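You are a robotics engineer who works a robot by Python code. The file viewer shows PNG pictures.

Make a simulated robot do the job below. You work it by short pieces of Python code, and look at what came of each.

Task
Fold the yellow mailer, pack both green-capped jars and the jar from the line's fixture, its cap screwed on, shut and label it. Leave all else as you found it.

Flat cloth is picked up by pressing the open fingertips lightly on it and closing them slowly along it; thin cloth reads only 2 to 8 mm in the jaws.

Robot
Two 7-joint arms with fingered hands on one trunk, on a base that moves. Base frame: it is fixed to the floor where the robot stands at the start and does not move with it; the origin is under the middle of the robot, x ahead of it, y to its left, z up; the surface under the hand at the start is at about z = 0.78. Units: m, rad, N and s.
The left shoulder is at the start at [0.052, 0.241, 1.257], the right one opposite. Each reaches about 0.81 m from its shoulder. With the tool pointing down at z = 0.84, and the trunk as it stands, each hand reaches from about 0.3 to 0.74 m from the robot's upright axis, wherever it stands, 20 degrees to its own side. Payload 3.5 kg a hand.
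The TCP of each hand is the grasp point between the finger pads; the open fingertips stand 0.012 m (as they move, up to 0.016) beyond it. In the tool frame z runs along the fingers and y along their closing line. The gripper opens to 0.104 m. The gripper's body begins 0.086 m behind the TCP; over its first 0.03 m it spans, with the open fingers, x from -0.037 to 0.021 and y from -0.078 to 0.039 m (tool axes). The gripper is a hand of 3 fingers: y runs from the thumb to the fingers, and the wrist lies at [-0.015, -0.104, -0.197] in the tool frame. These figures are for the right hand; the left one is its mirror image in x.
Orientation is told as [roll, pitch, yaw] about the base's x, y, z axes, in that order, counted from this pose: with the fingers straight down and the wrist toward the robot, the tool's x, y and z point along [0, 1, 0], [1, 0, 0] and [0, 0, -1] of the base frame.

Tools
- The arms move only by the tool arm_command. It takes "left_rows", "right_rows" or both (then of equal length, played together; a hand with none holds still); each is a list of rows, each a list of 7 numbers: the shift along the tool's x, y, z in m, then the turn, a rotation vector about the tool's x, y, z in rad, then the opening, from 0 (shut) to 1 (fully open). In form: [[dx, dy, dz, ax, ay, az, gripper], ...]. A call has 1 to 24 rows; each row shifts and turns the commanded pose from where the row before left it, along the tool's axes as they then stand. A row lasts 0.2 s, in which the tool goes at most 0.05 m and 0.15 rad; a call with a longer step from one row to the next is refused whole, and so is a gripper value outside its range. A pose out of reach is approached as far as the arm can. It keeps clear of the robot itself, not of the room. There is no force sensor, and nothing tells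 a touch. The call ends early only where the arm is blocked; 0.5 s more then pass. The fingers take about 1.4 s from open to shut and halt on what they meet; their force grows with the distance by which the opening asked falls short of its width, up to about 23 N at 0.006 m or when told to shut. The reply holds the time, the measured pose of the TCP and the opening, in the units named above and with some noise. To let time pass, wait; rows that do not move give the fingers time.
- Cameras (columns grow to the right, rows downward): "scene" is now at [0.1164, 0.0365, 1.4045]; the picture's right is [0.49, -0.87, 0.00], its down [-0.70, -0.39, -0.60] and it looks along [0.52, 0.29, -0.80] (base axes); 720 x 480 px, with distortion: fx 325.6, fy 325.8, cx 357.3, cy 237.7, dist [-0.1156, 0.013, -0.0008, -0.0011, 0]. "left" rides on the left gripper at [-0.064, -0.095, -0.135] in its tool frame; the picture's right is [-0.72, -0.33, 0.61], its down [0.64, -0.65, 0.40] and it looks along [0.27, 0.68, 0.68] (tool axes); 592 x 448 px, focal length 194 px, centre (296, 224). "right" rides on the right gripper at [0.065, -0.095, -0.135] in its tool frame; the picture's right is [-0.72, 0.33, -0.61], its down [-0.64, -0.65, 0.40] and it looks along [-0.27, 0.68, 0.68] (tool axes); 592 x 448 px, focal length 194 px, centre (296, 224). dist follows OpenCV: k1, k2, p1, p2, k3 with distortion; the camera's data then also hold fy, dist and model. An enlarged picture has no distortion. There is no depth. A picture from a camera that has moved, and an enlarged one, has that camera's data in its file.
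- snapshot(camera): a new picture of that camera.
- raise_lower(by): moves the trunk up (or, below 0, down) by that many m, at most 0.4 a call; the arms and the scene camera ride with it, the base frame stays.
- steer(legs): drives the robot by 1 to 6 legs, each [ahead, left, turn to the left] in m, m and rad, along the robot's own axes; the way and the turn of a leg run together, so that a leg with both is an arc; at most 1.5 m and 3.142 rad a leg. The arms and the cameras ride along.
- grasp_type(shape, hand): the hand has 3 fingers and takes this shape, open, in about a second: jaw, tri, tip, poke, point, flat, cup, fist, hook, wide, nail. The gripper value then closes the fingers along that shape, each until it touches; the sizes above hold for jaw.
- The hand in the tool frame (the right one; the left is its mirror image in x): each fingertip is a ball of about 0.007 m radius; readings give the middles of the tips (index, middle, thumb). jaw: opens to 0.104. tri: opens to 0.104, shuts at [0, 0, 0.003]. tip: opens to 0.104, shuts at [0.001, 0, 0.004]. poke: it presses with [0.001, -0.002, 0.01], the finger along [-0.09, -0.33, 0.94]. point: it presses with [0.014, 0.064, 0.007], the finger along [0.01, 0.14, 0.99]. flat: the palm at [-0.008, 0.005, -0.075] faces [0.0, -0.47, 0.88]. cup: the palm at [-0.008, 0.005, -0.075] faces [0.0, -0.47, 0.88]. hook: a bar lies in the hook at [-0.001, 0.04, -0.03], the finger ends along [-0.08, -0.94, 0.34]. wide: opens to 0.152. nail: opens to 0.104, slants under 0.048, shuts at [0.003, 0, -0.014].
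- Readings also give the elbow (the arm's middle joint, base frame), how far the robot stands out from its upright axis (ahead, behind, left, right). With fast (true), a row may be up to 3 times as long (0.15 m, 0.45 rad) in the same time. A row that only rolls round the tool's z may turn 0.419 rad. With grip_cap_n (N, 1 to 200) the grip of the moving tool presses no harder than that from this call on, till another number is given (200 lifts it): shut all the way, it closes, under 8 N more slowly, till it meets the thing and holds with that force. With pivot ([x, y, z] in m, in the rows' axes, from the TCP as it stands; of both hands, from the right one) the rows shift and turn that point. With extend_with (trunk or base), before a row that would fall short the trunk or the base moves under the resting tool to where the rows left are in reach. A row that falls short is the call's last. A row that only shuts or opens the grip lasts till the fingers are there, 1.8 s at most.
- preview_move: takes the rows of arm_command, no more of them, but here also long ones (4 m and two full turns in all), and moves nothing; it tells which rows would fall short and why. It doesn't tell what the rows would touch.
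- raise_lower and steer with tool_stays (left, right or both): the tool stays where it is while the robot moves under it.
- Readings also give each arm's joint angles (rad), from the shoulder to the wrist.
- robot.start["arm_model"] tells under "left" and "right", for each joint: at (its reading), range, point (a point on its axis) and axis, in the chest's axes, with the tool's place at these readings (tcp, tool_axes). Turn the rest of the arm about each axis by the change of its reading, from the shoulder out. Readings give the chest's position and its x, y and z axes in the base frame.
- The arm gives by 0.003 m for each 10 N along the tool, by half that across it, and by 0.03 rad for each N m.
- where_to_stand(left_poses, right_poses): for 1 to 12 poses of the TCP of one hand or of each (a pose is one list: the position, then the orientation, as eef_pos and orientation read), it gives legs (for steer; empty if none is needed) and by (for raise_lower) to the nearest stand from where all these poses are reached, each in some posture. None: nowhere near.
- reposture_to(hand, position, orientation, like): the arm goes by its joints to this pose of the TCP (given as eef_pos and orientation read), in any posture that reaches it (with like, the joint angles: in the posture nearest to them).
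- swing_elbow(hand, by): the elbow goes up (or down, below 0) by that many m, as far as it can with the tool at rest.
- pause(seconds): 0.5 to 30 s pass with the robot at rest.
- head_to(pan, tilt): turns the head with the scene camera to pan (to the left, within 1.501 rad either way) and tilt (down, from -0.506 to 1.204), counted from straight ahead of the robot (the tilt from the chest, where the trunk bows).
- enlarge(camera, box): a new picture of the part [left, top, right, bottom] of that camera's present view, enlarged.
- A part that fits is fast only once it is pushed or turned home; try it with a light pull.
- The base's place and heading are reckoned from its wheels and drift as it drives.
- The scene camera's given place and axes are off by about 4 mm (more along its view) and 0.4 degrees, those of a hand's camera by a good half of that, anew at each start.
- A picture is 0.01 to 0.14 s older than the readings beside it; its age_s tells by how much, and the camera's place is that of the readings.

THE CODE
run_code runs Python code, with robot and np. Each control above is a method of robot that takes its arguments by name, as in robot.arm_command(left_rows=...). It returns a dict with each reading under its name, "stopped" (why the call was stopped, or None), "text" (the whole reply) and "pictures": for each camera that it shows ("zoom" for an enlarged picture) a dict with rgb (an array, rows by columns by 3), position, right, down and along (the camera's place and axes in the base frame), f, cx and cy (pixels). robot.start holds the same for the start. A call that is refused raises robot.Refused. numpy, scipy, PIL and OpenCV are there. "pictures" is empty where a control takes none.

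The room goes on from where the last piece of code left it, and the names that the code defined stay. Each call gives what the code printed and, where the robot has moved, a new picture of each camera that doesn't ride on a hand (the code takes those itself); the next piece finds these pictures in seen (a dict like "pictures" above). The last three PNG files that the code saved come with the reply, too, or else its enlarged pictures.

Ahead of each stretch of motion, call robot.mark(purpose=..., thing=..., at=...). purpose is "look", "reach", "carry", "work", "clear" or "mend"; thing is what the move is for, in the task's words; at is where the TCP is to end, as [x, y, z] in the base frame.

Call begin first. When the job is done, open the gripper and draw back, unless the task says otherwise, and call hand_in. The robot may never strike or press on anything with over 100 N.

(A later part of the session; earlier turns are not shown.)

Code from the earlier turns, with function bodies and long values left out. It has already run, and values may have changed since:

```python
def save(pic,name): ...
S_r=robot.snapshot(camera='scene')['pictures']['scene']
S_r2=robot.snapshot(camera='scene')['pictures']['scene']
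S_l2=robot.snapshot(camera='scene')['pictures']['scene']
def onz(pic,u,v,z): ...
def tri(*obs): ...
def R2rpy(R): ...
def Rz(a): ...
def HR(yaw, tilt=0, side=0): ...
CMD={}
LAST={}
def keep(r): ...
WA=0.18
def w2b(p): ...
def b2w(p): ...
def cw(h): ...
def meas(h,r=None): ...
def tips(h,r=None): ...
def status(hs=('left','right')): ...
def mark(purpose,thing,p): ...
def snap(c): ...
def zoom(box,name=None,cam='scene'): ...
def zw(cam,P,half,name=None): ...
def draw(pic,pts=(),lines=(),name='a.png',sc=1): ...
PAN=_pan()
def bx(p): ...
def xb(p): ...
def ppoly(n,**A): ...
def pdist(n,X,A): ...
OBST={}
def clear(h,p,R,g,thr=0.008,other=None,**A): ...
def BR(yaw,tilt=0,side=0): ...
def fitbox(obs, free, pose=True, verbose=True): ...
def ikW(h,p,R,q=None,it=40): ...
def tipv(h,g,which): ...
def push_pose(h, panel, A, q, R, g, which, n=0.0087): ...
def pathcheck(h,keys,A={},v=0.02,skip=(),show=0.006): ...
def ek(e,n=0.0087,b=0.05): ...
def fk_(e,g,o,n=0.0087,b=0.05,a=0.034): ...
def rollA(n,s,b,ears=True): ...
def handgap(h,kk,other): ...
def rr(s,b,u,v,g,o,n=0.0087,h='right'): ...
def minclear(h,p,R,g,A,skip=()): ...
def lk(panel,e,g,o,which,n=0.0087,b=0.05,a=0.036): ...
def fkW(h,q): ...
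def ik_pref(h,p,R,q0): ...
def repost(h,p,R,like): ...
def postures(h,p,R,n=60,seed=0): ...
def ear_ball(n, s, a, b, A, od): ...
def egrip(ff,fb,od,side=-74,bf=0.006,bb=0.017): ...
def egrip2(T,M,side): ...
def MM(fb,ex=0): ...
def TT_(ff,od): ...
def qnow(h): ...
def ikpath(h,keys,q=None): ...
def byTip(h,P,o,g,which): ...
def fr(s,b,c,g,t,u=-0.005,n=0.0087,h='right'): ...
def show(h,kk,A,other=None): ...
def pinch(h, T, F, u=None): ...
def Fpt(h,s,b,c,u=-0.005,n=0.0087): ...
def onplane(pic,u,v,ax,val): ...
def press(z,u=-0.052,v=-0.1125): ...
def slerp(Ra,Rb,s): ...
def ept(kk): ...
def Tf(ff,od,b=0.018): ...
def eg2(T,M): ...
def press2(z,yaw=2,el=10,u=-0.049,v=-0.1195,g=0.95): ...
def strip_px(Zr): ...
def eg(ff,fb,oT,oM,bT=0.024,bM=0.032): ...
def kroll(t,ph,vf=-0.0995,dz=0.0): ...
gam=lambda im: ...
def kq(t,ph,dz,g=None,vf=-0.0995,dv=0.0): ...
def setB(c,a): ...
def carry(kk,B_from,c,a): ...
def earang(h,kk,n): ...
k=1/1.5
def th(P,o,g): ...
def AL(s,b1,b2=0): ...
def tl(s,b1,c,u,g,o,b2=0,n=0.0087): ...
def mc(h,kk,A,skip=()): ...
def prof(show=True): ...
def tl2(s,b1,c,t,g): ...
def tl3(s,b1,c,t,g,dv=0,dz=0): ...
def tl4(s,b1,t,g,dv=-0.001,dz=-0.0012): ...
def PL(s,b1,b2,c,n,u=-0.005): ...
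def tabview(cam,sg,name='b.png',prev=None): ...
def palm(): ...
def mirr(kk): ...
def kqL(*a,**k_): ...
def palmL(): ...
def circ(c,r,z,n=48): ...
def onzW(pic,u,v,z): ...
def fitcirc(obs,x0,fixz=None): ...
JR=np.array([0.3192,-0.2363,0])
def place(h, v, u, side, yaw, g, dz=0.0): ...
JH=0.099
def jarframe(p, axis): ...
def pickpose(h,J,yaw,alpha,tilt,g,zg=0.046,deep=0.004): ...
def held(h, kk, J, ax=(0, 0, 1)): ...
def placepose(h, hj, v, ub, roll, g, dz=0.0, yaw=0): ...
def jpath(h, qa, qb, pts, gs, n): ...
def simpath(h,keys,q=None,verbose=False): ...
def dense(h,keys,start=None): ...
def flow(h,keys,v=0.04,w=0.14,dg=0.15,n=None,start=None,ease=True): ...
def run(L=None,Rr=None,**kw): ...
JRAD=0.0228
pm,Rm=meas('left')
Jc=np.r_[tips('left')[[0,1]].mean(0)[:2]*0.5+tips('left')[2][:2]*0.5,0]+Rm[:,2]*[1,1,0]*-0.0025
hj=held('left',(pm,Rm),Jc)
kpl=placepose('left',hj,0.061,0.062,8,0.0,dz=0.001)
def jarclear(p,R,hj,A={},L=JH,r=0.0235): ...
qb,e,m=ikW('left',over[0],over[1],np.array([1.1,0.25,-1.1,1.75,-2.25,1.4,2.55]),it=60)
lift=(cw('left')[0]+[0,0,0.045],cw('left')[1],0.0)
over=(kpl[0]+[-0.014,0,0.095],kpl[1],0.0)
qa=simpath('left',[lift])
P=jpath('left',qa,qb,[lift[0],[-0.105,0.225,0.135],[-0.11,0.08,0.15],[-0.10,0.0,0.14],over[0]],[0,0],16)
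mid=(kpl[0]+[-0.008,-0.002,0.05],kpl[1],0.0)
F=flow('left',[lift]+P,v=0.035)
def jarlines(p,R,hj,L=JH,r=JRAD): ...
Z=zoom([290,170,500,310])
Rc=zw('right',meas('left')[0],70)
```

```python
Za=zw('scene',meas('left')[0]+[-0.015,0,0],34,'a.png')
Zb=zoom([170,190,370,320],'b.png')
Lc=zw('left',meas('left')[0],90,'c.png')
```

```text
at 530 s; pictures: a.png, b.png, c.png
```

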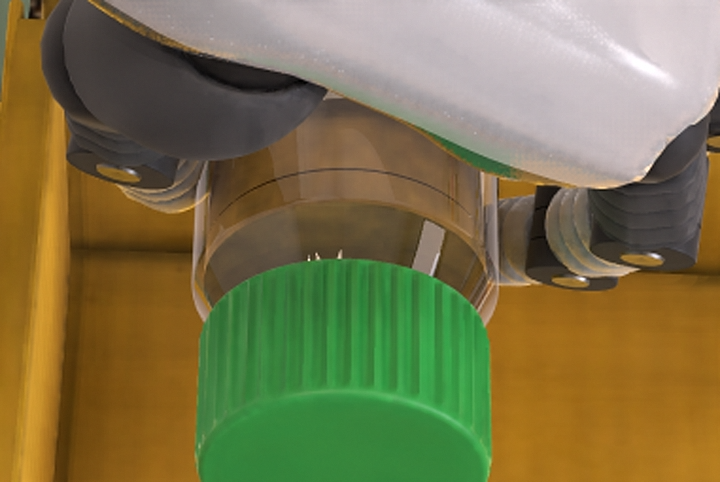

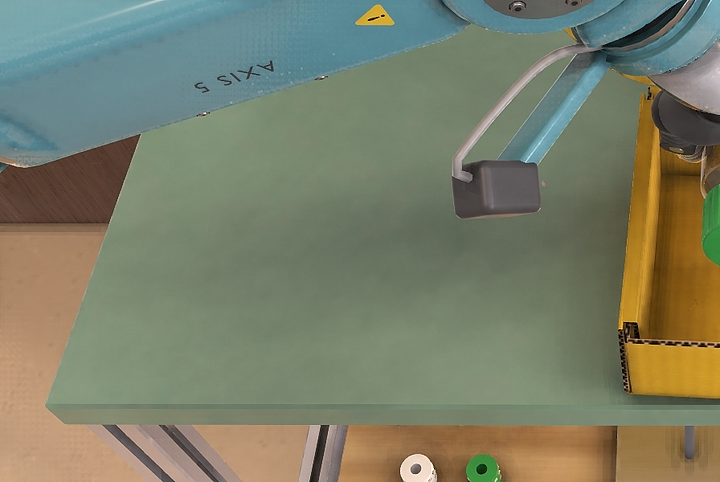

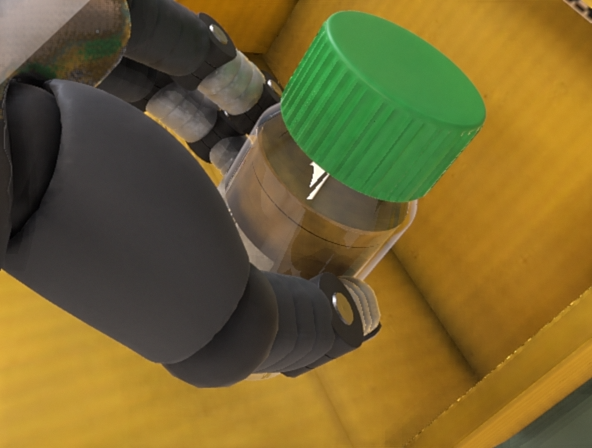

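```python
obs=[(Z,928*k,693*k,'base',(-0.0725,-0.118)),(Z,983*k,620*k,'front',(-0.144,-0.115)),(Z,273*k,588*k,'front',(-0.144,0.115)),(Z,995*k,607*k,'sideR',(-0.073,-0.191)),(Z,261*k,572*k,'sideL',(-0.073,0.191)),(Z,273*k,663*k,'base',(-0.0725,0.118)),(Z,860*k,364*k,'base',(0.0704,-0.110,0.0012))]
fitbox(obs,['front','sideL','sideR'])
kpl=placepose('left',hj,0.061,0.063,8,0.0,dz=-0.0008)
mid=(kpl[0]+[-0.008,-0.002,0.05],kpl[1],0.0)
F=flow('left',[mid,(kpl[0]+[0,0,0.008],kpl[1],0.0)],v=0.025,ease=False)+[(kpl[0]+[0,0,0.003],kpl[1],0.0),kpl]
mark('carry','green-capped jar',kpl[0])
run(F)
Z=zoom([290,170,500,310]);draw(Z,[],jarlines(*meas('left'),hj)+[np.vstack([q,q[:1]]) for q in(ppoly(n) for n in('base','front','back'))],'a.png',1.5)
print(np.round(xb(tips('left')),4))
```

```text
c [-0.0916 -0.0913  0.0012] a -3.0 deg {'front': np.float64(84.4), 'sideL': np.float64(89.3), 'sideR': np.float64(89.7)} res mm [0.7 1.  0.4 0.9 0.5 0.2 1.4]
left W [-0.0736 -0.0297  0.0271] err mm [-2.4  1.1  1.9] rot err [-0.002 -0.002 -0.001] open 0.0384 q [ 1.1   0.31 -1.36  1.62 -2.24  1.    2.64]
[[0.0094 0.0365 0.0157]
 [0.027  0.0344 0.0221]
 [0.016  0.0897 0.0271]]
at 531 s; pictures: scene, a.png
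```

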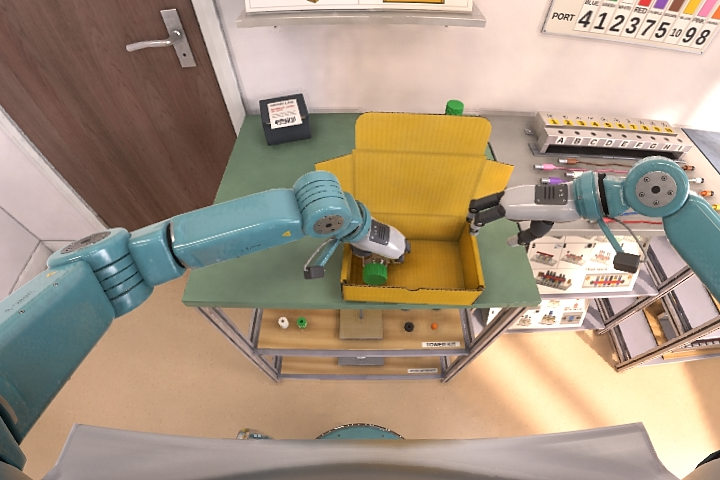

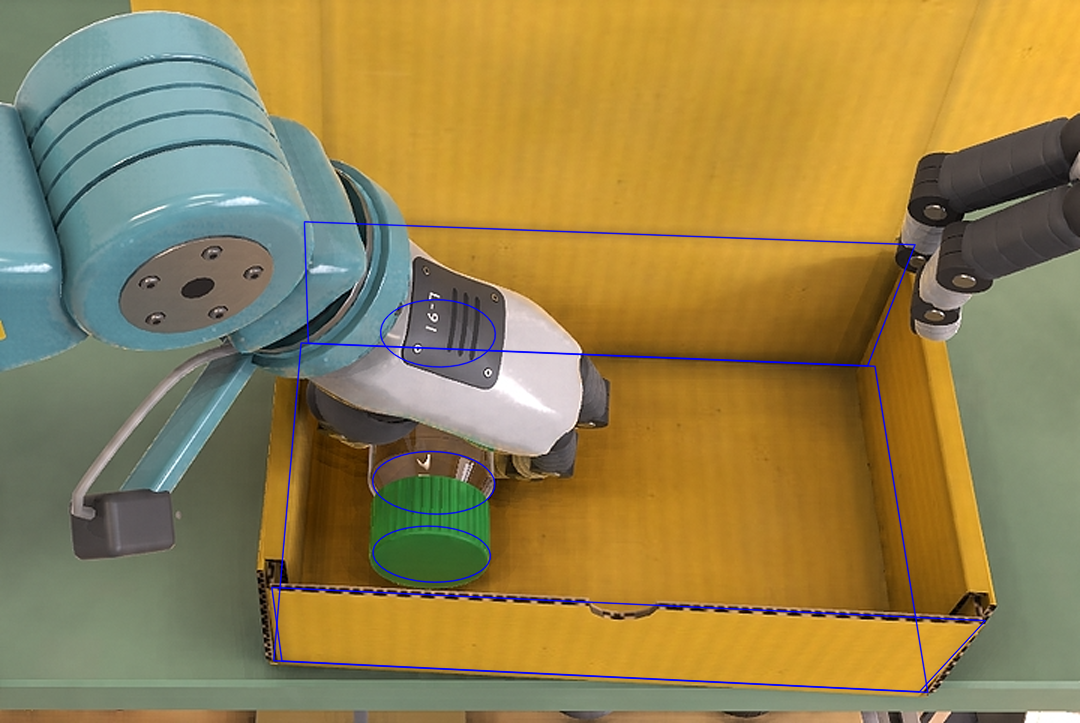

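```python
print(LAST['text'])
print(robot.start['text'][:1500])
def W2pose(kk): return [float(x) for x in np.r_[w2b(kk[0]),R2rpy(Rz(WA)@kk[1])]]
for yaw in(-60,-40,-20):
    kp=pickpose('right',JR,yaw,68,0,0.8,deep=0.0);print(yaw,np.round(kp[0]+kp[1]@[-0.015,-0.104,-0.197],3))
    r=robot.where_to_stand(right_poses=[W2pose(kp),W2pose((kp[0]+[0,0,0.08],kp[1]))]);print({k_:v_ for k_,v_ in r.items() if k_ not in('pictures',)})
```

```text
time_s: 531.0
left_eef_pos: [0.4484, 0.2456, 0.8071]
left_orientation: [0.355, 0.138, -1.448]
left_opening: 0.0384
left_shape: jaw
left_fingertips: [[-0.0071, 0.0271, 0.0043], [0.0117, 0.0282, 0.0042], [0.0002, -0.0272, 0.0028]]
left_joint angles: [1.103, 0.309, -1.365, 1.621, -2.238, 1.0, 2.641]
left_elbow: [0.2305, 0.5473, 1.019]
right_eef_pos: [0.4478, 0.0546, 0.9166]
right_orientation: [-0.141, -0.212, 1.464]
right_opening: 0.0504
right_shape: jaw
right_fingertips: [[0.0068, 0.0321, 0.004], [-0.011, 0.0332, 0.0044], [-0.001, -0.033, 0.0027]]
right_joint angles: [0.517, 1.026, -0.419, 2.039, 1.56, -1.042, -0.761]
right_elbow: [0.2126, -0.2628, 1.0368]
left joints allow a turn about the tool's z of: [1.92, -0.524]
trunk travel left (down, up): [-0.279, 0.475]
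robot x, y, heading: [-0.0352, 0.1903, 0.182]
stands out: [0.5, 0.24, 0.369, 0.57]
chest position: [0.0219, 0.1995, 1.1854]
chest axes: [[0.9737, 0.1767, -0.1441], [-0.1786, 0.9839, -0.0001], [0.1418, 0.0258, 0.9896]]
head pan, tilt: [0.0, 0.951]
time_s: 0.0
left_eef_pos: [0.3169, 0.3389, 0.9265]
left_orientation: [0.0, 0.0, 0.001]
left_opening: 0.1038
left_shape: jaw
left_fingertips: [[-0.0061, 0.058, 0.0026], [0.0112, 0.0592, 0.004], [0.0001, -0.0583, 0.0015]]
left_joint angles: [-0.485, 0.742, 0.314, 2.506, 0.562, -1.283, 0.44]
left_elbow: [-0.0413, 0.4507, 1.0621]
right_eef_pos: [0.5136, 0.0653, 1.0015]
right_orientation: [0.0, 0.001, -0.001]
right_opening: 0.1038
right_shape: jaw
right_fingertips: [[0.0064, 0.0578, 0.0034], [-0.011, 0.058, 0.0037], [0.0001, -0.0594, 0.0016]]
right_joint angles: [1.415, 0.033, -1.47, 1.494, 0.681, -1.55, 1.424]
right_elbow: [0.3473, -0.2243, 1.1891]
trunk travel left (down, up): [-0.353, 0.401]
robot x, y, heading: [-0.0004, 0.0017, -0.002]
stands out: [0.59, 0.24, 0.527, 0.297]
chest position: [0.032, 0.0004, 1.2585]
chest axes: [[0.996, 0.0, -0.0888], [0.0, 1.0, 0.0], [0.0888, 0.0, 0.996]]
head pan, tilt: [0.51, 0.93]
-60 [ 0.104 -0.24   0.106]
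{'stopped': None, 'text': 'legs: [[0.075, 0.0, 0.0]]\nby: -0.2', 'legs': [[0.075, 0.0, 0.0]], 'by': -0.2}
-40 [ 0.119 -0.314  0.106]
{'stopped': None, 'text': 'legs: [[0.075, 0.0, 0.0]]\nby: -0.2', 'legs': [[0.075, 0.0, 0.0]], 'by': -0.2}
-20 [ 0.157 -0.378  0.106]
{'stopped': None, 'text': 'legs: [[0.075, -0.075, 0.0], [0.0, 0.0, 0.262]]\nby: -0.2', 'legs': [[0.075, -0.075, 0.0], [0.0, 0.0, 0.262]], 'by': -0.2}
at 531 s; pictures: scene
```

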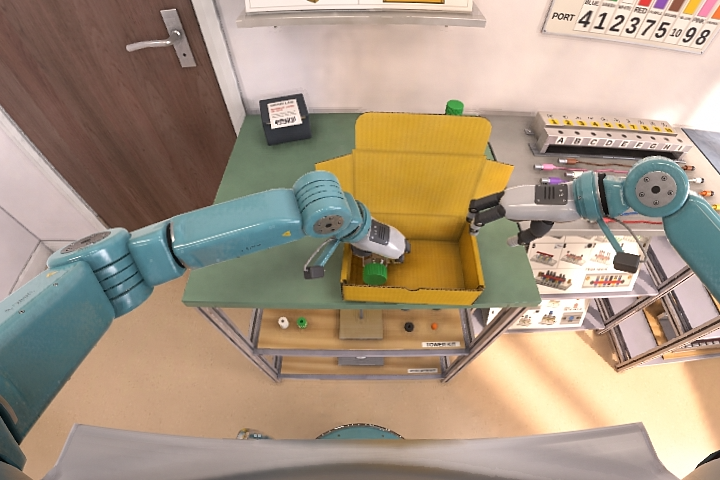

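```python
Sx=snap('scene');Zf=zoom([200,280,720,440],'a.png')
print('legs',[np.round(b2w(onz(Sx,*p,0.0)),3) for p in[(277,380),(444,380),(617,371)]])
LAST0=dict(LAST)
def robW(): x,y,hd=LAST['robot x, y, heading'];return np.r_[b2w([x,y,0.78])[:2],hd-WA]
def hyp(dx,dy,dth,dz=0):
    # pretend the base has moved (own axes), for planning only
    LAST.update(LAST0);x,y,hd=LAST0['robot x, y, heading'];o=np.array([x,y,0]);o2=o+Rz(hd)@[dx,dy,0];Rr_=Rz(dth)
    LAST['chest position']=list(o2+Rr_@(np.array(LAST0['chest position'])-o)+[0,0,dz]);LAST['chest axes']=[list(Rr_@np.array(a)) for a in LAST0['chest axes']];LAST['robot x, y, heading']=[o2[0],o2[1],hd+dth]
def armclear(h,q,A={}):
    p,R,pt=fkW(h,q);e,w=pt[3],pt[5];s=pt[1]
    P=np.array([e+(w-e)*t for t in np.linspace(0,1,12)]+[s+(e-s)*t for t in np.linspace(0,1,8)]);best=(1,'')
    for n in PAN: best=min(best,((pdist(n,P,A)-0.05).min(),n))
    return round(best[0]*1000),best[1],'low %.3f'%(P[:,2].min()-0.05)
for mv in[(0.11,-0.1,0.0),(0.10,-0.1,0.25),(0.10,-0.15,0.25),(0.08,-0.15,0.4),(0.10,-0.2,0.35)]:
    hyp(*mv)
    for yaw in(-45,-30):
        kp=pickpose('right',JR,yaw,68,0,0.8,deep=0.0);q,e,m=ikW('right',kp[0],kp[1],np.array([1.0,0.5,-0.5,0.8,0.5,0.2,1.0]),it=80)
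        print(mv,yaw,np.round(q,2),'e %.4f m %.2f'%(e,m),armclear('right',q))
LAST.update(LAST0)
```

```text
legs [array([-0.147,  0.328, -0.78 ]), array([-0.148, -0.328, -0.78 ]), array([-0.155, -1.082, -0.78 ])]
(0.11, -0.1, 0.0) -45 [ 0.86 -0.08  0.    0.63  0.35 -0.09  0.91] e 0.0000 m 0.32 (-11, 'dustR', 'low 0.056')
(0.11, -0.1, 0.0) -30 [ 1.19  0.11 -1.63  0.2   0.72  0.32  2.08] e 0.0035 m 0.16 (28, 'dustR', 'low 0.058')
(0.1, -0.1, 0.25) -45 [ 0.6   0.06  0.24  1.07  0.29 -0.28  0.97] e 0.0000 m 0.46 (-15, 'dustR', 'low 0.056')
(0.1, -0.1, 0.25) -30 [ 0.81  0.61 -0.81  0.9   1.04  0.02  1.22] e 0.0000 m 0.86 (65, 'dustR', 'low 0.056')
(0.1, -0.15, 0.25) -45 [ 0.65 -0.07  0.31  1.04  0.1  -0.25  1.01] e 0.0000 m 0.33 (-12, 'dustR', 'low 0.056')
(0.1, -0.15, 0.25) -30 [ 0.73  0.4  -0.45  0.91  0.85 -0.12  1.04] e 0.0000 m 0.80 (64, 'dustR', 'low 0.056')
(0.08, -0.15, 0.4) -45 [ 0.59  0.03  0.43  1.13  0.19 -0.3   0.96] e 0.0000 m 0.43 (-14, 'dustR', 'low 0.056')
(0.08, -0.15, 0.4) -30 [ 0.6   0.53 -0.29  0.99  0.87 -0.13  1.06] e 0.0000 m 0.93 (64, 'dustR', 'low 0.056')
(0.1, -0.2, 0.35) -45 [ 0.62 -0.15  0.43  1.13 -0.05 -0.26  1.05] e 0.0000 m 0.26 (-10, 'dustR', 'low 0.056')
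(0.1, -0.2, 0.35) -30 [ 0.6   0.25 -0.06  1.05  0.61 -0.25  0.96] e 0.0000 m 0.66 (62, 'dustR', 'low 0.056')
at 531 s; pictures: a.png
```

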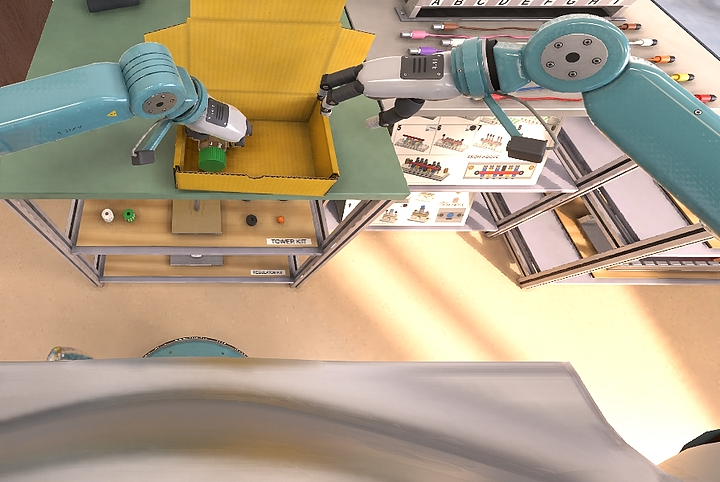

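```python
kc=cw('left')
rel=[(kc[0]+[0,-0.001,0.001],kc[1],0.40),(kc[0]+[0,-0.0015,0.0015],kc[1],0.47),(kc[0]+[0,-0.002,0.002],kc[1],0.55)]
up=[(kc[0]+[-0.006,-0.003,0.04],kc[1],0.57),(kc[0]+[-0.03,0.015,0.10],slerp(kc[1],BR(-80,5,10),0.5),0.65),(kc[0]+[-0.075,0.09,0.135],BR(-70,8,8),0.8)]
pathcheck('left',rel+up,v=0.01,show=0.002)
qa=simpath('left',up)
home=(np.array([-0.215,0.25,0.17]),HR(-25,12,0),0.8)
ps=postures('left',home[0],home[1],n=20);print(ps[:4])
qb=[p_[2] for p_ in ps if p_[2][5]<0][0]
for s in np.linspace(0,1,11):
    p,R,pt=fkW('left',qa+(qb-qa)*s);print(np.round(p,3),np.round(minclear('left',p,R,0.8,{})[0]*1000),round(handgap('left',(p,R,0.8),cw('right'))*1000))
```

```text
min clearance 4 innerL:thumb2.0
margin 0.14 err 0.0000 maxstep 0.41 end [ 0.64  0.44 -0.54  2.26 -2.19  1.52  2.86]
[]
Traceback (most recent call last):
  File "code256", line 8, in <module>
    qb=[p_[2] for p_ in ps if p_[2][5]<0][0]
       ~~~~~~~~~~~~~~~~~~~~~~~~~~~~~~~~~~^^^
IndexError: list index out of range
at 531 s; pictures: none, as the robot has not moved
```

```python
up=[(kc[0]+[-0.006,-0.003,0.04],kc[1],0.57),(kc[0]+[-0.018,0.005,0.085],kc[1],0.62),(kc[0]+[-0.04,0.06,0.125],BR(-82,6,16),0.8)]
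pathcheck('left',rel+up,v=0.01,show=0.002)
qa=simpath('left',up)
for home in[(np.array([-0.15,0.25,0.16]),HR(-40,20,0),0.8),(np.array([-0.13,0.24,0.16]),HR(-25,30,-15),0.8)]:
    ps=postures('left',home[0],home[1],n=20);print(ps[:4])
    qb=[p_[2] for p_ in ps if p_[2][5]<0][0]
    for s in np.linspace(0,1,11):
        p,R,pt=fkW('left',qa+(qb-qa)*s);print(np.round(p,3),np.round(minclear('left',p,R,0.8,{})[0]*1000),round(handgap('left',(p,R,0.8),cw('right'))*1000))
```

```text
min clearance 4 innerL:thumb2.0
margin 0.34 err 0.0000 maxstep 0.31 end [ 0.83  0.46 -0.76  2.08 -2.13  1.34  2.66]
[(np.float64(0.22), np.float64(0.12), array([-0.14,  0.9 ,  0.24,  2.4 ,  1.19, -0.97, -0.18])), (np.float64(0.34), np.float64(0.12), array([-0.43,  1.37,  0.26,  2.4 ,  1.11, -0.49,  0.13])), (np.float64(0.39), np.float64(0.12), array([ 1.47,  1.61, -1.73,  2.4 , -2.21,  0.32, -2.74])), (np.float64(0.4), np.float64(0.12), array([ 1.06,  1.61, -1.33,  2.4 , -2.24,  0.3 , -2.71]))]
[-0.111  0.029  0.15 ] 75.0 138
[-0.142 -0.001  0.191] 87.0 120
[-0.154 -0.008  0.253] 135.0 154
[-0.144  0.012  0.317] 137.0 210
[-0.114  0.058  0.364] 134.0 265
[-0.076  0.117  0.381] 151.0 321
[-0.044  0.176  0.363] 167.0 368
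[-0.03   0.222  0.317] 173.0 400
[-0.042  0.248  0.257] 183.0 417
[-0.084  0.255  0.201] 162.0 398
[-0.149  0.25   0.162] 168.0 375
[(np.float64(0.2), np.float64(0.12), array([-0.25,  0.81,  0.21,  2.39,  0.99, -0.7 ,  0.17])), (np.float64(0.28), np.float64(0.12), array([-0.34,  1.12,  0.13,  2.39,  0.75, -0.44,  0.57])), (np.float64(0.39), np.float64(0.12), array([ 0.81,  1.58, -1.26,  2.39, -0.39, -0.33,  1.93])), (np.float64(0.39), np.float64(0.12), array([ 0.44,  1.58, -0.88,  2.39, -0.4 , -0.33,  1.94]))]
[-0.111  0.029  0.15 ] 75.0 138
[-0.146 -0.001  0.182] 79.0 119
[-0.165 -0.011  0.234] 117.0 147
[-0.162  0.003  0.291] 153.0 192
[-0.14   0.04   0.337] 145.0 237
[-0.107  0.09   0.358] 145.0 283
[-0.074  0.145  0.349] 152.0 327
[-0.054  0.193  0.314] 153.0 363
[-0.055  0.226  0.261] 168.0 388
[-0.081  0.241  0.206] 163.0 399
[-0.13  0.24  0.16] 127.0 382
at 531 s; pictures: none, as the robot has not moved
```

```python
save(S_r,'a.png');save(S_r2,'b.png');save(S_l2,'c.png')
for p in(S_r,S_r2,S_l2):print(np.round(p['position'],3),np.round(p['along'],2))
```

```text
[ 0.117 -0.061  1.432] [ 0.6  -0.56 -0.56]
[ 0.058 -0.094  1.455] [ 0.07 -0.94 -0.34]
[0.058 0.093 1.445] [ 0.07  0.9  -0.44]
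at 531 s; pictures: a.png, b.png, c.png
```

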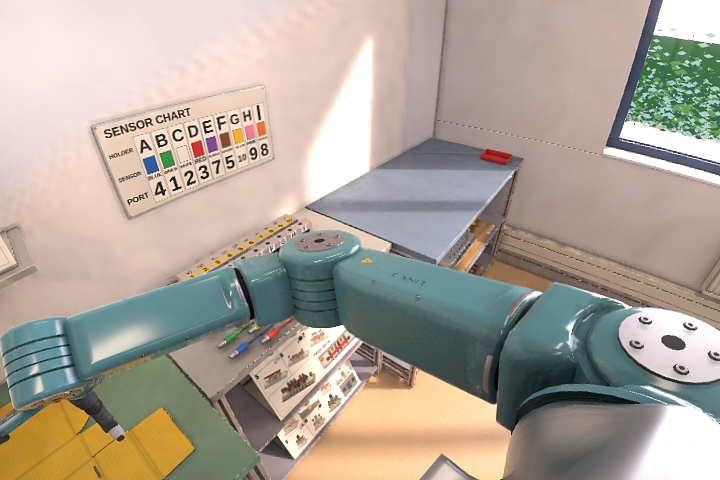

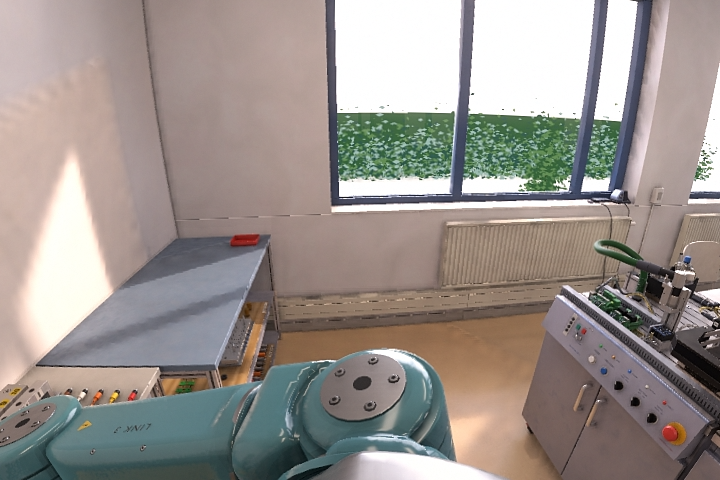

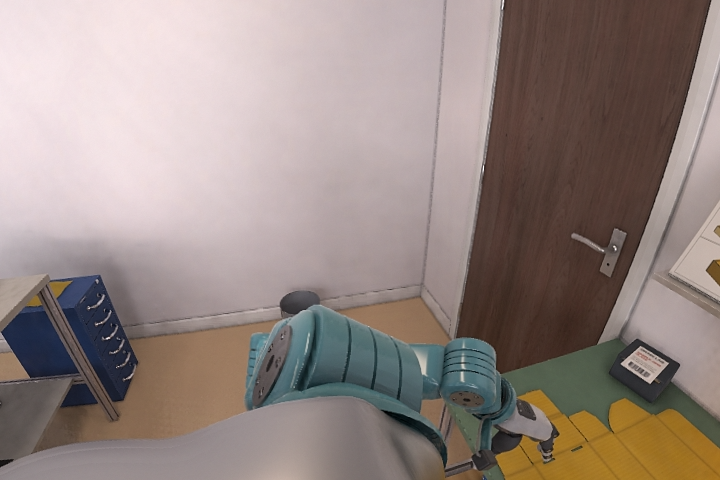

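```python
for nm,pic,pts,z in[('line floor',S_r2,[(526,428),(563,478)],0.0),('bench leg',S_l2,[(116,419)],0.0),('drawer',S_l2,[(124,400),(137,365),(55,407)],0.0),('bin',S_l2,[(300,303)],0.3),('wall left',S_l2,[(130,338),(420,296)],0.0),('wall right',S_r2,[(280,333),(545,315)],0.0),('blue table',S_r2,[(270,236),(217,366),(38,364)],0.78)]:
    print(nm,[np.round(b2w(onz(pic,*p,z))[:2],2) for p in pts])
for z in(0.7,0.78,0.86):print('line top',z,[np.round(b2w(onz(S_r2,*p,z))[:2],2) for p in[(563,287),(719,420),(546,325),(680,470)]],'bench',np.round(b2w(onz(S_l2,48,277,z))[:2],2))
print(robW())
```

```text
line floor [array([-1.51, -1.31]), array([-1.53, -1.02])]
bench leg [array([-1.42,  1.07])]
drawer [array([-1.42,  1.19]), array([-1.42,  1.44]), array([-1.79,  1.19])]
bin [array([-0.43,  1.43])]
wall left [array([-1.54,  1.7 ]), array([0.47, 1.69])]
wall right [array([-0.17, -2.3 ]), array([-2.27, -2.27])]
blue table [array([-0.19, -2.22]), array([-0.19, -1.07]), array([ 0.4 , -1.09])]
line top 0.7 [array([-1.68, -1.53]), array([-1.62, -0.7 ]), array([-1.39, -1.25]), array([-1.35, -0.61])] bench [-1.59  1.33]
line top 0.78 [array([-1.56, -1.4 ]), array([-1.51, -0.65]), array([-1.29, -1.15]), array([-1.26, -0.57])] bench [-1.47  1.18]
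line top 0.86 [array([-1.43, -1.27]), array([-1.39, -0.61]), array([-1.2 , -1.05]), array([-1.18, -0.54])] bench [-1.35  1.02]
[-0.5593  0.0025  0.002 ]
at 531 s; pictures: none, as the robot has not moved
```

```python
up=[(kc[0]+[-0.006,-0.003,0.04],kc[1],0.57),(kc[0]+[-0.018,0.005,0.085],kc[1],0.62)]
qa=simpath('left',up)
rest=(np.array([-0.14,0.21,0.16]),HR(-15,8,-45),0.8)
qb,e,m=ikW('left',rest[0],rest[1],np.array([0.6,1.1,-0.8,1.9,-0.7,0.7,2.4]),it=60);print(np.round(qb,2),e,m)
P=jpath('left',qa,qb,[up[-1][0],[-0.115,0.05,0.15],rest[0]],[0.62,0.8],10);P[-1]=rest
simpath('left',up+P);pathcheck('left',rel+up+P,v=0.02,show=0.002)
mark('clear','green-capped jar',rest[0])
run([rel[0],rel[1],rel[2]]+flow('left',up+P,v=0.035,start=rel[2]))
Z=zoom([290,170,500,310],'a.png')
```

```text
margin 0.37 err 0.0000 maxstep 0.19 end [ 1.04  0.28 -1.08  1.82 -2.26  1.35  2.63]
[ 1.75  1.48 -2.09  2.19 -1.25  0.16  3.  ] 0.11113542970308887 0.0
margin 0.00 err 0.0271 maxstep 0.68 end [ 0.43 -0.21  0.7   2.21 -2.31  2.01  3.  ]
min clearance 4 innerL:thumb2.0
left hand would fall short: row 20, 21 (row 20: joint 6, 7 at its end (1 is at the shoulder); short by 0.004 m and 0.105 rad; another posture of the arm reaches the last pose; with extend_with the robot looks for a place from which the rows are in reach)
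left fingertips at the last pose, as now bent (base frame): [[0.365, 0.463, 0.945], [0.367, 0.476, 0.932], [0.312, 0.468, 0.935]]
Traceback (most recent call last):
  File "code260", line 8, in <module>
    run([rel[0],rel[1],rel[2]]+flow('left',up+P,v=0.035,start=rel[2]))
    ~~~^^^^^^^^^^^^^^^^^^^^^^^^^^^^^^^^^^^^^^^^^^^^^^^^^^^^^^^^^^^^^^^
  File "code247", line 20, in run
    def run(L=None,Rr=None,**kw): return go(L,Rr,v=0.0495,w=0.149,dg=1,**kw)
                                         ~~^^^^^^^^^^^^^^^^^^^^^^^^^^^^^^^^^
  File "code47", line 9, in go
    if 'every row is in reach' not in t: print(t);raise Short('preview')
                                                  ^^^^^^^^^^^^^^^^^^^^^^
Short: preview
at 531 s; pictures: scene
```

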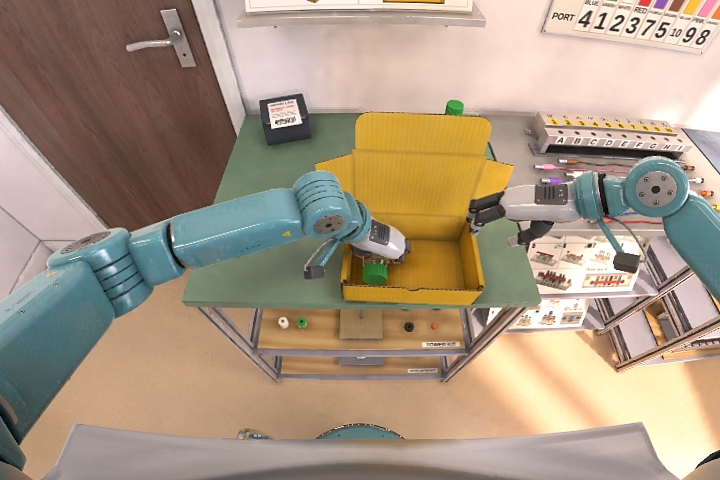

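```python
for qr in([0.5,0.95,-0.7,1.8,-0.9,0.9,2.4],[0.5,0.85,-0.6,1.85,-1.2,1.0,2.4],[0.45,1.0,-0.6,1.85,-0.9,0.8,2.45]):
    p,R,pt=fkW('left',np.array(qr));print(np.round(p,3),np.round(R[:,2],2),np.round(R[:,1],2),'elbow',np.round(pt[3],2))
qb=np.array([0.5,0.95,-0.7,1.8,-0.9,0.9,2.4]);p,R,pt=fkW('left',qb)
rest=(np.array([-0.125,0.20,0.15]),R,0.8)
P=jpath('left',qa,qb,[up[-1][0],[-0.11,0.05,0.145],rest[0]],[0.62,0.8],10);P[-1]=rest
simpath('left',up+P);pathcheck('left',rel+up+P,v=0.02,show=0.002)
F=[rel[0],rel[1],rel[2]]+flow('left',up+P,v=0.035,start=rel[2]);run(F,preview=True);
```

```text
[-0.169  0.133  0.113] [-0.35 -0.68 -0.65] [ 0.6  -0.69  0.41] elbow [-0.39  0.48  0.23]
[-0.161  0.123  0.105] [-0.24 -0.55 -0.8 ] [ 0.41 -0.81  0.43] elbow [-0.39  0.46  0.21]
[-0.143  0.151  0.136] [-0.23 -0.72 -0.65] [ 0.67 -0.6   0.44] elbow [-0.41  0.49  0.24]
margin 0.37 err 0.0000 maxstep 0.20 end [ 1.08  1.14 -1.31  1.6  -0.4   0.97  2.11]
min clearance 4 innerL:thumb2.0
17 rows; every row is in reach
at 531 s; pictures: scene
```

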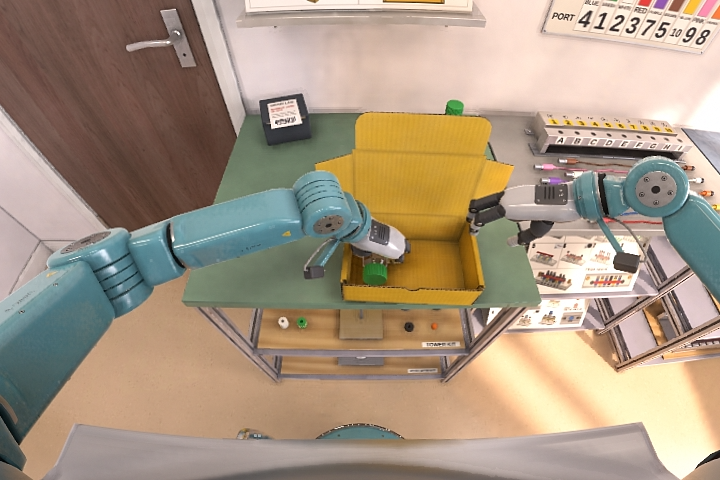

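```python
rest=(np.array([-0.16,0.17,0.145]),rest[1],0.8)
P=jpath('left',qa,qb,[up[-1][0],[-0.115,0.04,0.14],rest[0]],[0.62,0.8],10);P[-1]=rest
simpath('left',up+P)
LK=up+P
MV=(0.10,-0.08,0.25)
hyp(*MV);o2=robW();LAST.update(LAST0);o1=robW();print(o1,o2)
def ride(kk,a,b):
    Rr_=Rz(b[2]-a[2]);return (np.r_[b[:2],0]+Rr_@(kk[0]-np.r_[a[:2],0]),Rr_@kk[1],kk[2])
kpR=pickpose('right',JR,-35,68,0,0.85,deep=0.0)
pre2=(np.array([0.15,-0.375,0.135]),kpR[1],0.85);pre1=ride(pre2,o2,o1);print(np.round(pre1[0],3))
print(postures('right',pre1[0],pre1[1],n=25)[:5])
hyp(*MV);print(postures('right',kpR[0],kpR[1],n=25)[:4]);LAST.update(LAST0)
```

```text
margin 0.37 err 0.0000 maxstep 0.20 end [ 1.02  1.19 -1.31  1.79 -0.42  0.82  2.11]
[-0.5593  0.0025  0.002 ] [-0.4591 -0.0773  0.252 ]
[-0.043 -0.437  0.135]
[(np.float64(0.14), np.float64(0.65), array([-0.08,  0.49,  0.48,  1.87,  1.04, -0.64,  0.85])), (np.float64(0.2), np.float64(0.65), array([-0.22,  0.77,  0.32,  1.87,  0.93, -0.37,  1.21])), (np.float64(0.23), np.float64(0.44), array([-0.28,  0.9 ,  0.25,  1.87, -2.42,  0.26, -1.6 ])), (np.float64(0.25), np.float64(0.64), array([-0.32,  0.99,  0.21,  1.87,  0.45, -0.21,  1.88])), (np.float64(0.27), np.float64(0.43), array([-0.36,  1.11,  0.14,  1.87, -0.13, -0.19,  2.57]))]
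[(np.float64(0.17), np.float64(0.83), array([ 0.64,  0.43, -0.24,  0.97,  0.98, -0.18,  0.83])), (np.float64(0.18), np.float64(0.36), array([ 0.67,  0.52, -0.45,  0.97, -2.5 ,  0.1 , -1.79])), (np.float64(0.18), np.float64(0.92), array([ 0.68,  0.52, -0.46,  0.97,  0.62, -0.1 ,  1.38])), (np.float64(0.19), np.float64(0.93), array([ 0.7 ,  0.55, -0.54,  0.97,  0.28, -0.08,  1.8 ]))]
at 531 s; pictures: none, as the robot has not moved
```

```python
OBST['jarR']=(list(JR),list(JR+[0,0,0.085]),0.0235-0.012)
for yaw,al in[(-30,62),(-25,62),(-35,58)]:
    hyp(*MV);kpR=pickpose('right',JR,yaw,al,0,0.85,deep=0.0);hjR=held('right',kpR,JR);kplR=placepose('right',hjR,-0.061,0.063,8,0.42)
    print(yaw,al,postures('right',kpR[0],kpR[1],n=12)[:2],clear('right',*kplR),clear('right',kplR[0],kplR[1],0.55))
    print('   place',postures('right',kplR[0],kplR[1],n=12)[:2],'over',postures('right',kplR[0]+[-0.014,0,0.095],kplR[1],n=12)[:2])
LAST.update(LAST0)
```

```text
-30 62 [(np.float64(0.21), np.float64(0.64), array([ 0.78,  0.62, -0.68,  0.96, -2.22,  0.14, -1.94])), (np.float64(0.22), np.float64(0.33), array([ 0.84,  0.67, -0.85,  0.96, -2.53,  0.09, -1.49]))] ['base:index3.0 6', 'innerR:thumb2.0 6'] ['base:index3.0 5', 'earBR:thumb2.0 6', 'stripR:thumb1.2 5', 'innerR:thumb2.0 1', 'table:index3.0 7']
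   place [] over []
-25 62 [(np.float64(0.22), np.float64(0.16), array([ 0.82,  0.62, -0.69,  0.86, -1.34,  0.19, -2.85])), (np.float64(0.24), np.float64(0.19), array([ 0.94,  0.7 , -1.05,  0.86, -0.43,  0.08,  2.81]))] ['base:index3.0 6', 'innerR:thumb2.0 6'] ['base:index3.0 5', 'earBR:thumb2.0 6', 'stripR:thumb1.2 5', 'innerR:thumb2.0 1', 'table:index3.0 7']
   place [] over []
-35 58 [(np.float64(0.19), np.float64(0.17), array([ 0.68,  0.51, -0.38,  1.06, -2.7 ,  0.36, -1.74])), (np.float64(0.2), np.float64(0.99), array([ 0.73,  0.58, -0.56,  1.06,  0.35, -0.32,  1.66]))] ['base:index3.0 6', 'stripR:thumb1.0 8', 'innerR:thumb2.0 6'] ['base:index3.0 5', 'earBR:thumb2.0 6', 'stripR:thumb1.2 6', 'innerR:thumb2.0 1', 'table:index3.0 7']
   place [] over []
at 531 s; pictures: none, as the robot has not moved
```

```python
kpR=pickpose('right',JR,-35,60,0,0.85,deep=0.0)
pre2=(np.array([0.15,-0.375,0.14]),kpR[1],0.85);pre1=ride(pre2,o2,o1)
qa=qnow('right');qb,e,m=ikW('right',pre1[0],pre1[1],np.array([-0.15,0.65,0.35,1.87,0.95,-0.55,1.0]),it=60);print(np.round(qb,2),e,m)
PR=jpath('right',qa,qb,[cw('right')[0],[-0.10,-0.33,0.15],pre1[0]],[0.5,0.85],14);PR[-1]=pre1
simpath('right',PR);pathcheck('right',PR,v=0.02)
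FL=[rel[0],rel[1],rel[2]]+flow('left',LK,v=0.035,start=rel[2]);FR=flow('right',PR,v=0.035);print(len(FL),len(FR))
n=max(len(FL),len(FR));FL=[rel[0],rel[1],rel[2]]+flow('left',LK,v=0.035,start=rel[2],n=n-3);FR=flow('right',PR,v=0.035,n=n)
# ride-along check
w_=1
for s in np.linspace(0,1,6):
    o=o1+(o2-o1)*s;w_=min(w_,minclear('right',*ride(pre1,o1,o),{})[0],minclear('left',*ride(rest,o1,o),{})[0])
print('ride clearance',w_);assert w_>0.03
mark('clear','green-capped jar',rest[0])
run(FL,FR)
Z=zoom([290,170,500,310],'a.png')
```

```text
[-0.11  0.63  0.42  1.94  0.85 -0.71  1.09] 1.9322809432940752e-16 0.5773823019463453
margin 0.46 err 0.0000 maxstep 0.15 end [-0.05  0.53  0.48  1.94  0.86 -0.8   0.97]
min clearance 59 dustR:middle3.0
17 18
ride clearance 0.10040133224372652
left W [-0.1622  0.169   0.1458] err mm [-2.2 -1.   0.8] rot err [ 0.    -0.005  0.   ] open 0.0825 q [ 0.53  1.05 -0.65  1.8  -0.79  0.97  2.39]
right W [-0.0427 -0.4352  0.1407] err mm [0.  1.5 0.7] rot err [ 0.008 -0.001 -0.005] open 0.0865 q [-0.17  0.74  0.37  1.94  0.81 -0.62  1.25]
at 535 s; pictures: scene, a.png
```

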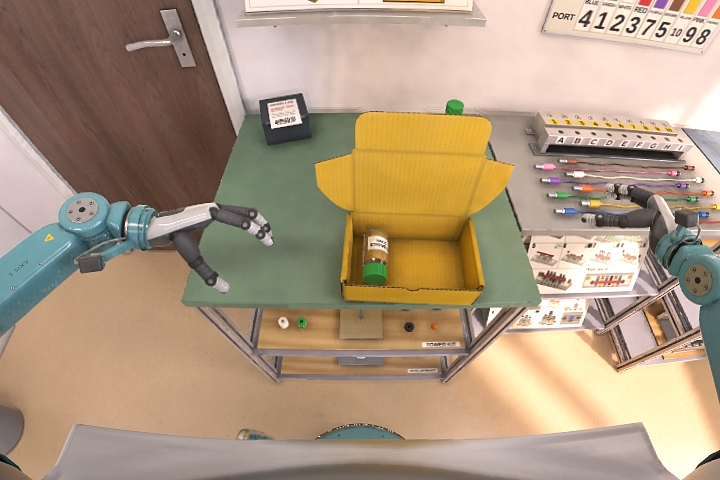

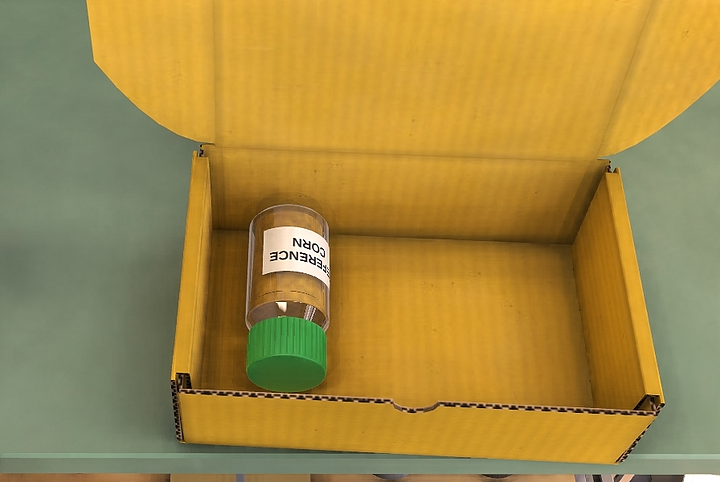

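```python
def drive(legs,**kw):
    c0={h:cw(h) for h in('left','right')};a=robW()
    r=keep(robot.steer(legs=[[float(x) for x in l] for l in legs],**kw));b=robW()
    if r['stopped']:print('STOPPED',r['stopped'])
    print([l for l in r['text'].split('\n') if not any(l.startswith(s) for s in('time_s','left_','right_','trunk travel','chest','head pan')) and 'joints allow' not in l],np.round(b,4))
    for h in c0:
        if kw.get('tool_stays') in(h,'both'):continue
        p,R,g=ride(c0[h],a,b);CMD[h]=[w2b(p),Rz(WA)@R,g]
    status();return r
mark('reach','green-capped jar',kpR[0])
drive([[0.09,-0.09,0.25]])
Zj=zw('scene',JR+[0,0,0.05],36);draw(Zj,[],[circ(JR,0.0228,0.001),circ(JR,0.0213,JH)],'a.png',1)
Rc=zw('right',JR+[0,0,0.05],60);draw(Rc,[],[circ(JR,0.0228,0.001),circ(JR,0.0213,JH)],'b.png',1)
save(snap('right'),'c.png')
```

```text
['robot x, y, heading: [0.0818, 0.1354, 0.434]', 'stands out: [0.561, 0.24, 0.569, 0.535]'] [-0.454  -0.0725  0.254 ]
left W [-0.1171  0.1883  0.146 ] err mm [-7.9 -1.   1. ] rot err [ 0.004 -0.005  0.   ] open 0.0825 q [ 0.54  1.05 -0.66  1.8  -0.79  0.97  2.39]
right W [ 0.1499 -0.3681  0.1385] err mm [-5.7  0.9 -1.5] rot err [0.003 0.001 0.002] open 0.0865 q [-0.17  0.74  0.37  1.94  0.81 -0.61  1.24]
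at 537 s; pictures: scene, a.png, b.png, c.png
```

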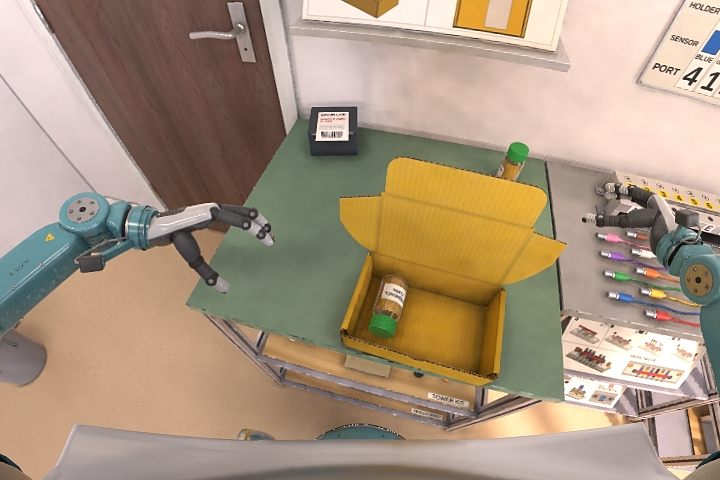

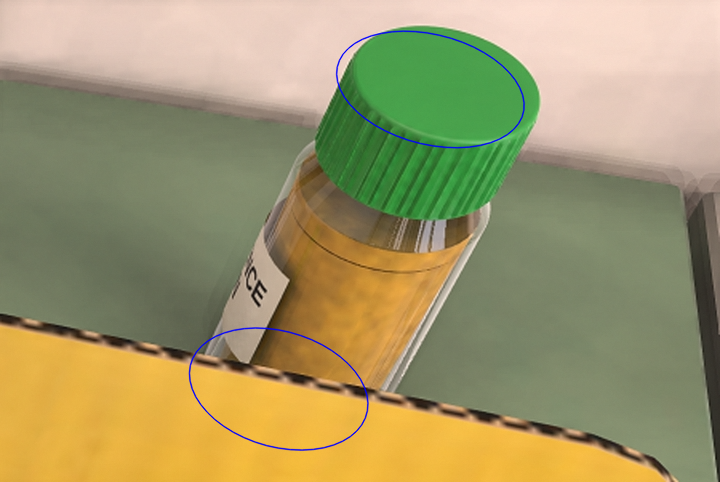

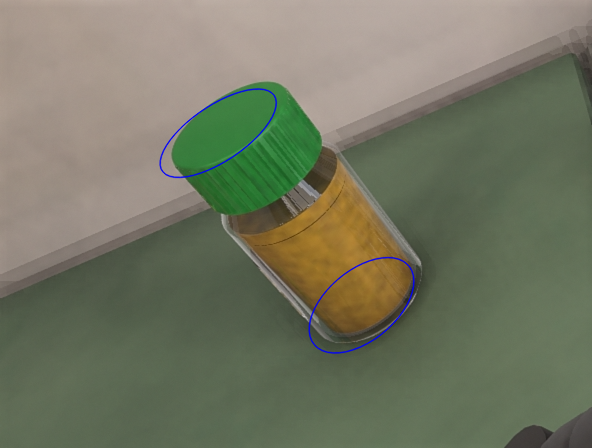

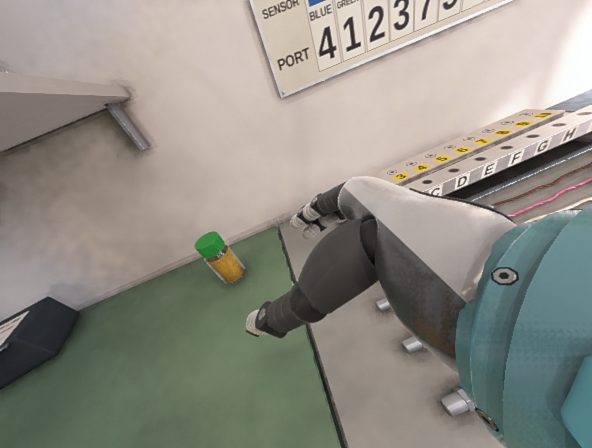

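```python
def resync(hs=('left','right')):
    for h in hs:
        p,R=meas(h);CMD[h]=[w2b(p),Rz(WA)@R,CMD[h][2]]
resync()
def drive(legs,**kw):
    r=keep(robot.steer(legs=[[float(x) for x in l] for l in legs],**kw))
    if r['stopped']:print('STOPPED',r['stopped'])
    print([l for l in r['text'].split('\n') if not any(l.startswith(s) for s in('time_s','left_','right_','trunk travel','chest','head pan')) and 'joints allow' not in l],np.round(robW(),4))
    resync([h for h in('left','right') if kw.get('tool_stays') not in(h,'both')]);status();return r
b1=fitcirc([(Rc,*p) for p in[(322,335),(345,344),(380,335),(410,305),(422,275)]],[0.32,-0.24,0.022],fixz=0.003)
c1=fitcirc([(Rc,*p) for p in[(172,155),(180,128),(215,100),(262,82),(286,92),(270,128),(225,163),(188,170)]],[0.32,-0.24,0.022],fixz=0.1005)
c2=fitcirc([(Zj,*p) for p in[(350,68),(375,36),(425,26),(490,42),(530,72),(540,102),(515,135),(465,146),(400,130),(360,100)]],[0.32,-0.24,0.022],fixz=0.1005)
X,res=tri((Rc,228,126),(Zj,445,86));print(b2w(X),res)
```

```text
[ 0.3186 -0.2412  0.0223] [ 0.1 -0.5  0.6 -0.4  0.1]
[ 0.3185 -0.2409  0.0219] [-1.4  1.3  0.3 -0.4 -0.5 -0.   1.3 -0.6]
[ 0.3193 -0.239   0.0218] [-0.3 -0.4  0.1  0.3  0.3 -0.3 -0.6  0.2  0.3  0.3]
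[ 0.3203 -0.2396  0.0992] [0.0002, 0.0002]
at 537 s; pictures: none, as the robot has not moved
```

```python
JR=np.array([0.3188,-0.2407,0]);JH=0.1
OBST['jarR']=(list(JR),list(JR+[0,0,0.085]),0.0235-0.012)
kpR=pickpose('right',JR,-35,60,0,0.68,deep=0.001)
Rk=[(kpR[0]-kpR[1][:,2]*0.10+[0,0,0.005],kpR[1],0.85),(kpR[0]-kpR[1][:,2]*0.04,kpR[1],0.8),kpR]
pathcheck('right',Rk,v=0.01);q=simpath('right',Rk,verbose=True);print(armclear('right',q))
F=flow('right',Rk,v=0.032)
mark('reach','green-capped jar',kpR[0])
run(None,F+[(kpR[0],kpR[1],0.5),(kpR[0],kpR[1],0.0)])
print(LAST['right_fingertips'],np.round(tips('right'),4),armclear('right',qnow('right')))
Zj=zw('scene',JR+[0,0,0.05],40,'a.png')
```

```text
min clearance 11 jarR:thumb3.0
[ 0.27  -0.311  0.101] [ 0.39  0.64 -0.04  1.46  0.68 -0.54  1.19] 0.0000 1.05
[ 0.3   -0.268  0.066] [ 0.53  0.51 -0.13  1.24  0.61 -0.44  1.14] 0.0000 0.91
[ 0.319 -0.24   0.046] [ 0.64  0.43 -0.19  1.05  0.59 -0.36  1.1 ] 0.0000 0.83
margin 0.83 err 0.0000 maxstep 0.56 end [ 0.64  0.43 -0.19  1.05  0.59 -0.36  1.1 ]
(29, 'dustR', 'low 0.081')
right W [ 0.3205 -0.2394  0.0484] err mm [1.2 0.5 2.4] rot err [0.003 0.001 0.004] open 0.0399 q [ 0.64  0.42 -0.15  1.06  0.61 -0.38  1.05]
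[[0.0053, 0.0271, 0.0028], [-0.0106, 0.028, 0.0027], [0.0004, -0.0272, 0.0029]] [[ 0.3457 -0.2506  0.0515]
 [ 0.3418 -0.2577  0.0378]
 [ 0.2997 -0.2216  0.0474]] (28, 'dustR', 'low 0.083')
at 541 s; pictures: scene, a.png
```

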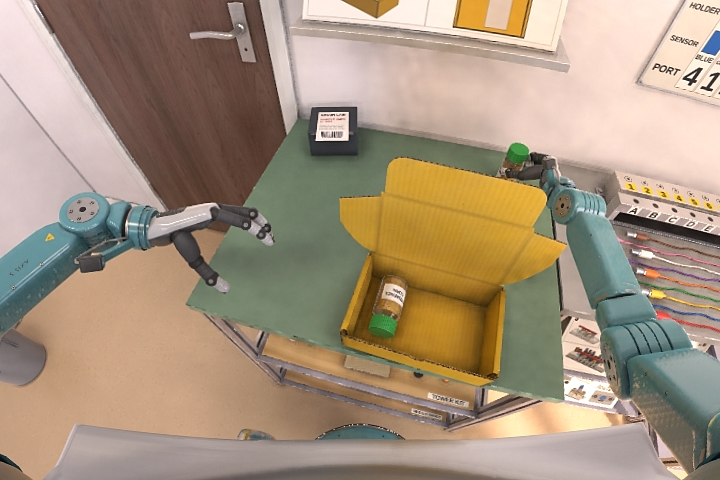

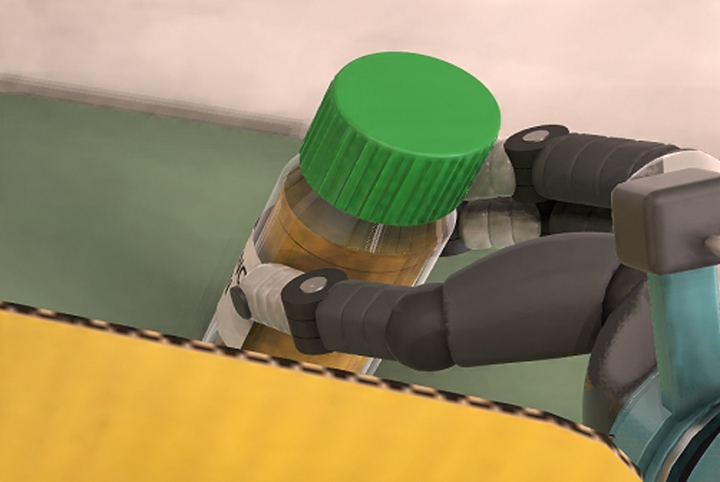

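```python
OBST.pop('jarR',None)
pm,Rm=meas('right');T_=tips('right');Jc=np.r_[(T_[:2].mean(0)+T_[2])[:2]/2,0]+Rm[:,2]*[1,1,0]*-0.0035
hjR=held('right',(pm,Rm),Jc);print(Jc,hjR)
kc=cw('right')
Rk=[(kc[0]+[-0.004,-0.004,0.025],kc[1],0.0),(np.array([0.27,-0.30,0.115]),kc[1],0.0),(np.array([0.15,-0.37,0.145]),kc[1],0.0)]
for kk in Rk:print(jarclear(kk[0],kk[1],hjR))
a=robW();b=np.array([-0.559,0.0025,0.002])
for s in np.linspace(0,1,5):
    kk=ride(Rk[-1],a,a+(b-a)*s);print(np.round(kk[0],3),jarclear(kk[0],kk[1],hjR),round(minclear('left',*ride(cw('left'),a,a+(b-a)*s),{})[0]*1000))
mark('carry','green-capped jar',bx([0.017,-0.061,0.025]))
run(None,flow('right',Rk,v=0.035))
drive([[-0.092,0.087,-0.252]])
Z=zoom([290,170,500,310],'a.png')
```

```text
[ 0.32   -0.2404  0.    ] (array([-0.0425,  0.0003,  0.0231]), array([ 0.8669, -0.002 , -0.4984]))
(11, 'table')
(55, 'table')
(85, 'table')
[ 0.15  -0.37   0.145] (85, 'table') 110
[ 0.104 -0.389  0.145] (85, 'table') 114
[ 0.055 -0.406  0.145] (85, 'table') 117
[ 0.004 -0.422  0.145] (85, 'table') 128
[-0.049 -0.436  0.145] (85, 'table') 127
right W [ 0.1518 -0.3714  0.1464] err mm [ 1.8 -1.4  1.4] rot err [ 0.     0.001 -0.   ] open 0.0393 q [-0.16  0.73  0.39  1.95  0.82 -0.64  1.23]
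['robot x, y, heading: [-0.0306, 0.1877, 0.185]', 'stands out: [0.543, 0.24, 0.569, 0.535]'] [-0.5552 -0.0009  0.005 ]
left W [-0.1655  0.1715  0.1455] err mm [0. 0. 0.] rot err [ 0. -0. -0.] open 0.0825 q [ 0.53  1.05 -0.66  1.8  -0.79  0.97  2.39]
right W [-0.0423 -0.437   0.1468] err mm [0. 0. 0.] rot err [0. 0. 0.] open 0.0386 q [-0.16  0.73  0.39  1.94  0.82 -0.64  1.23]
at 545 s; pictures: scene, a.png
```

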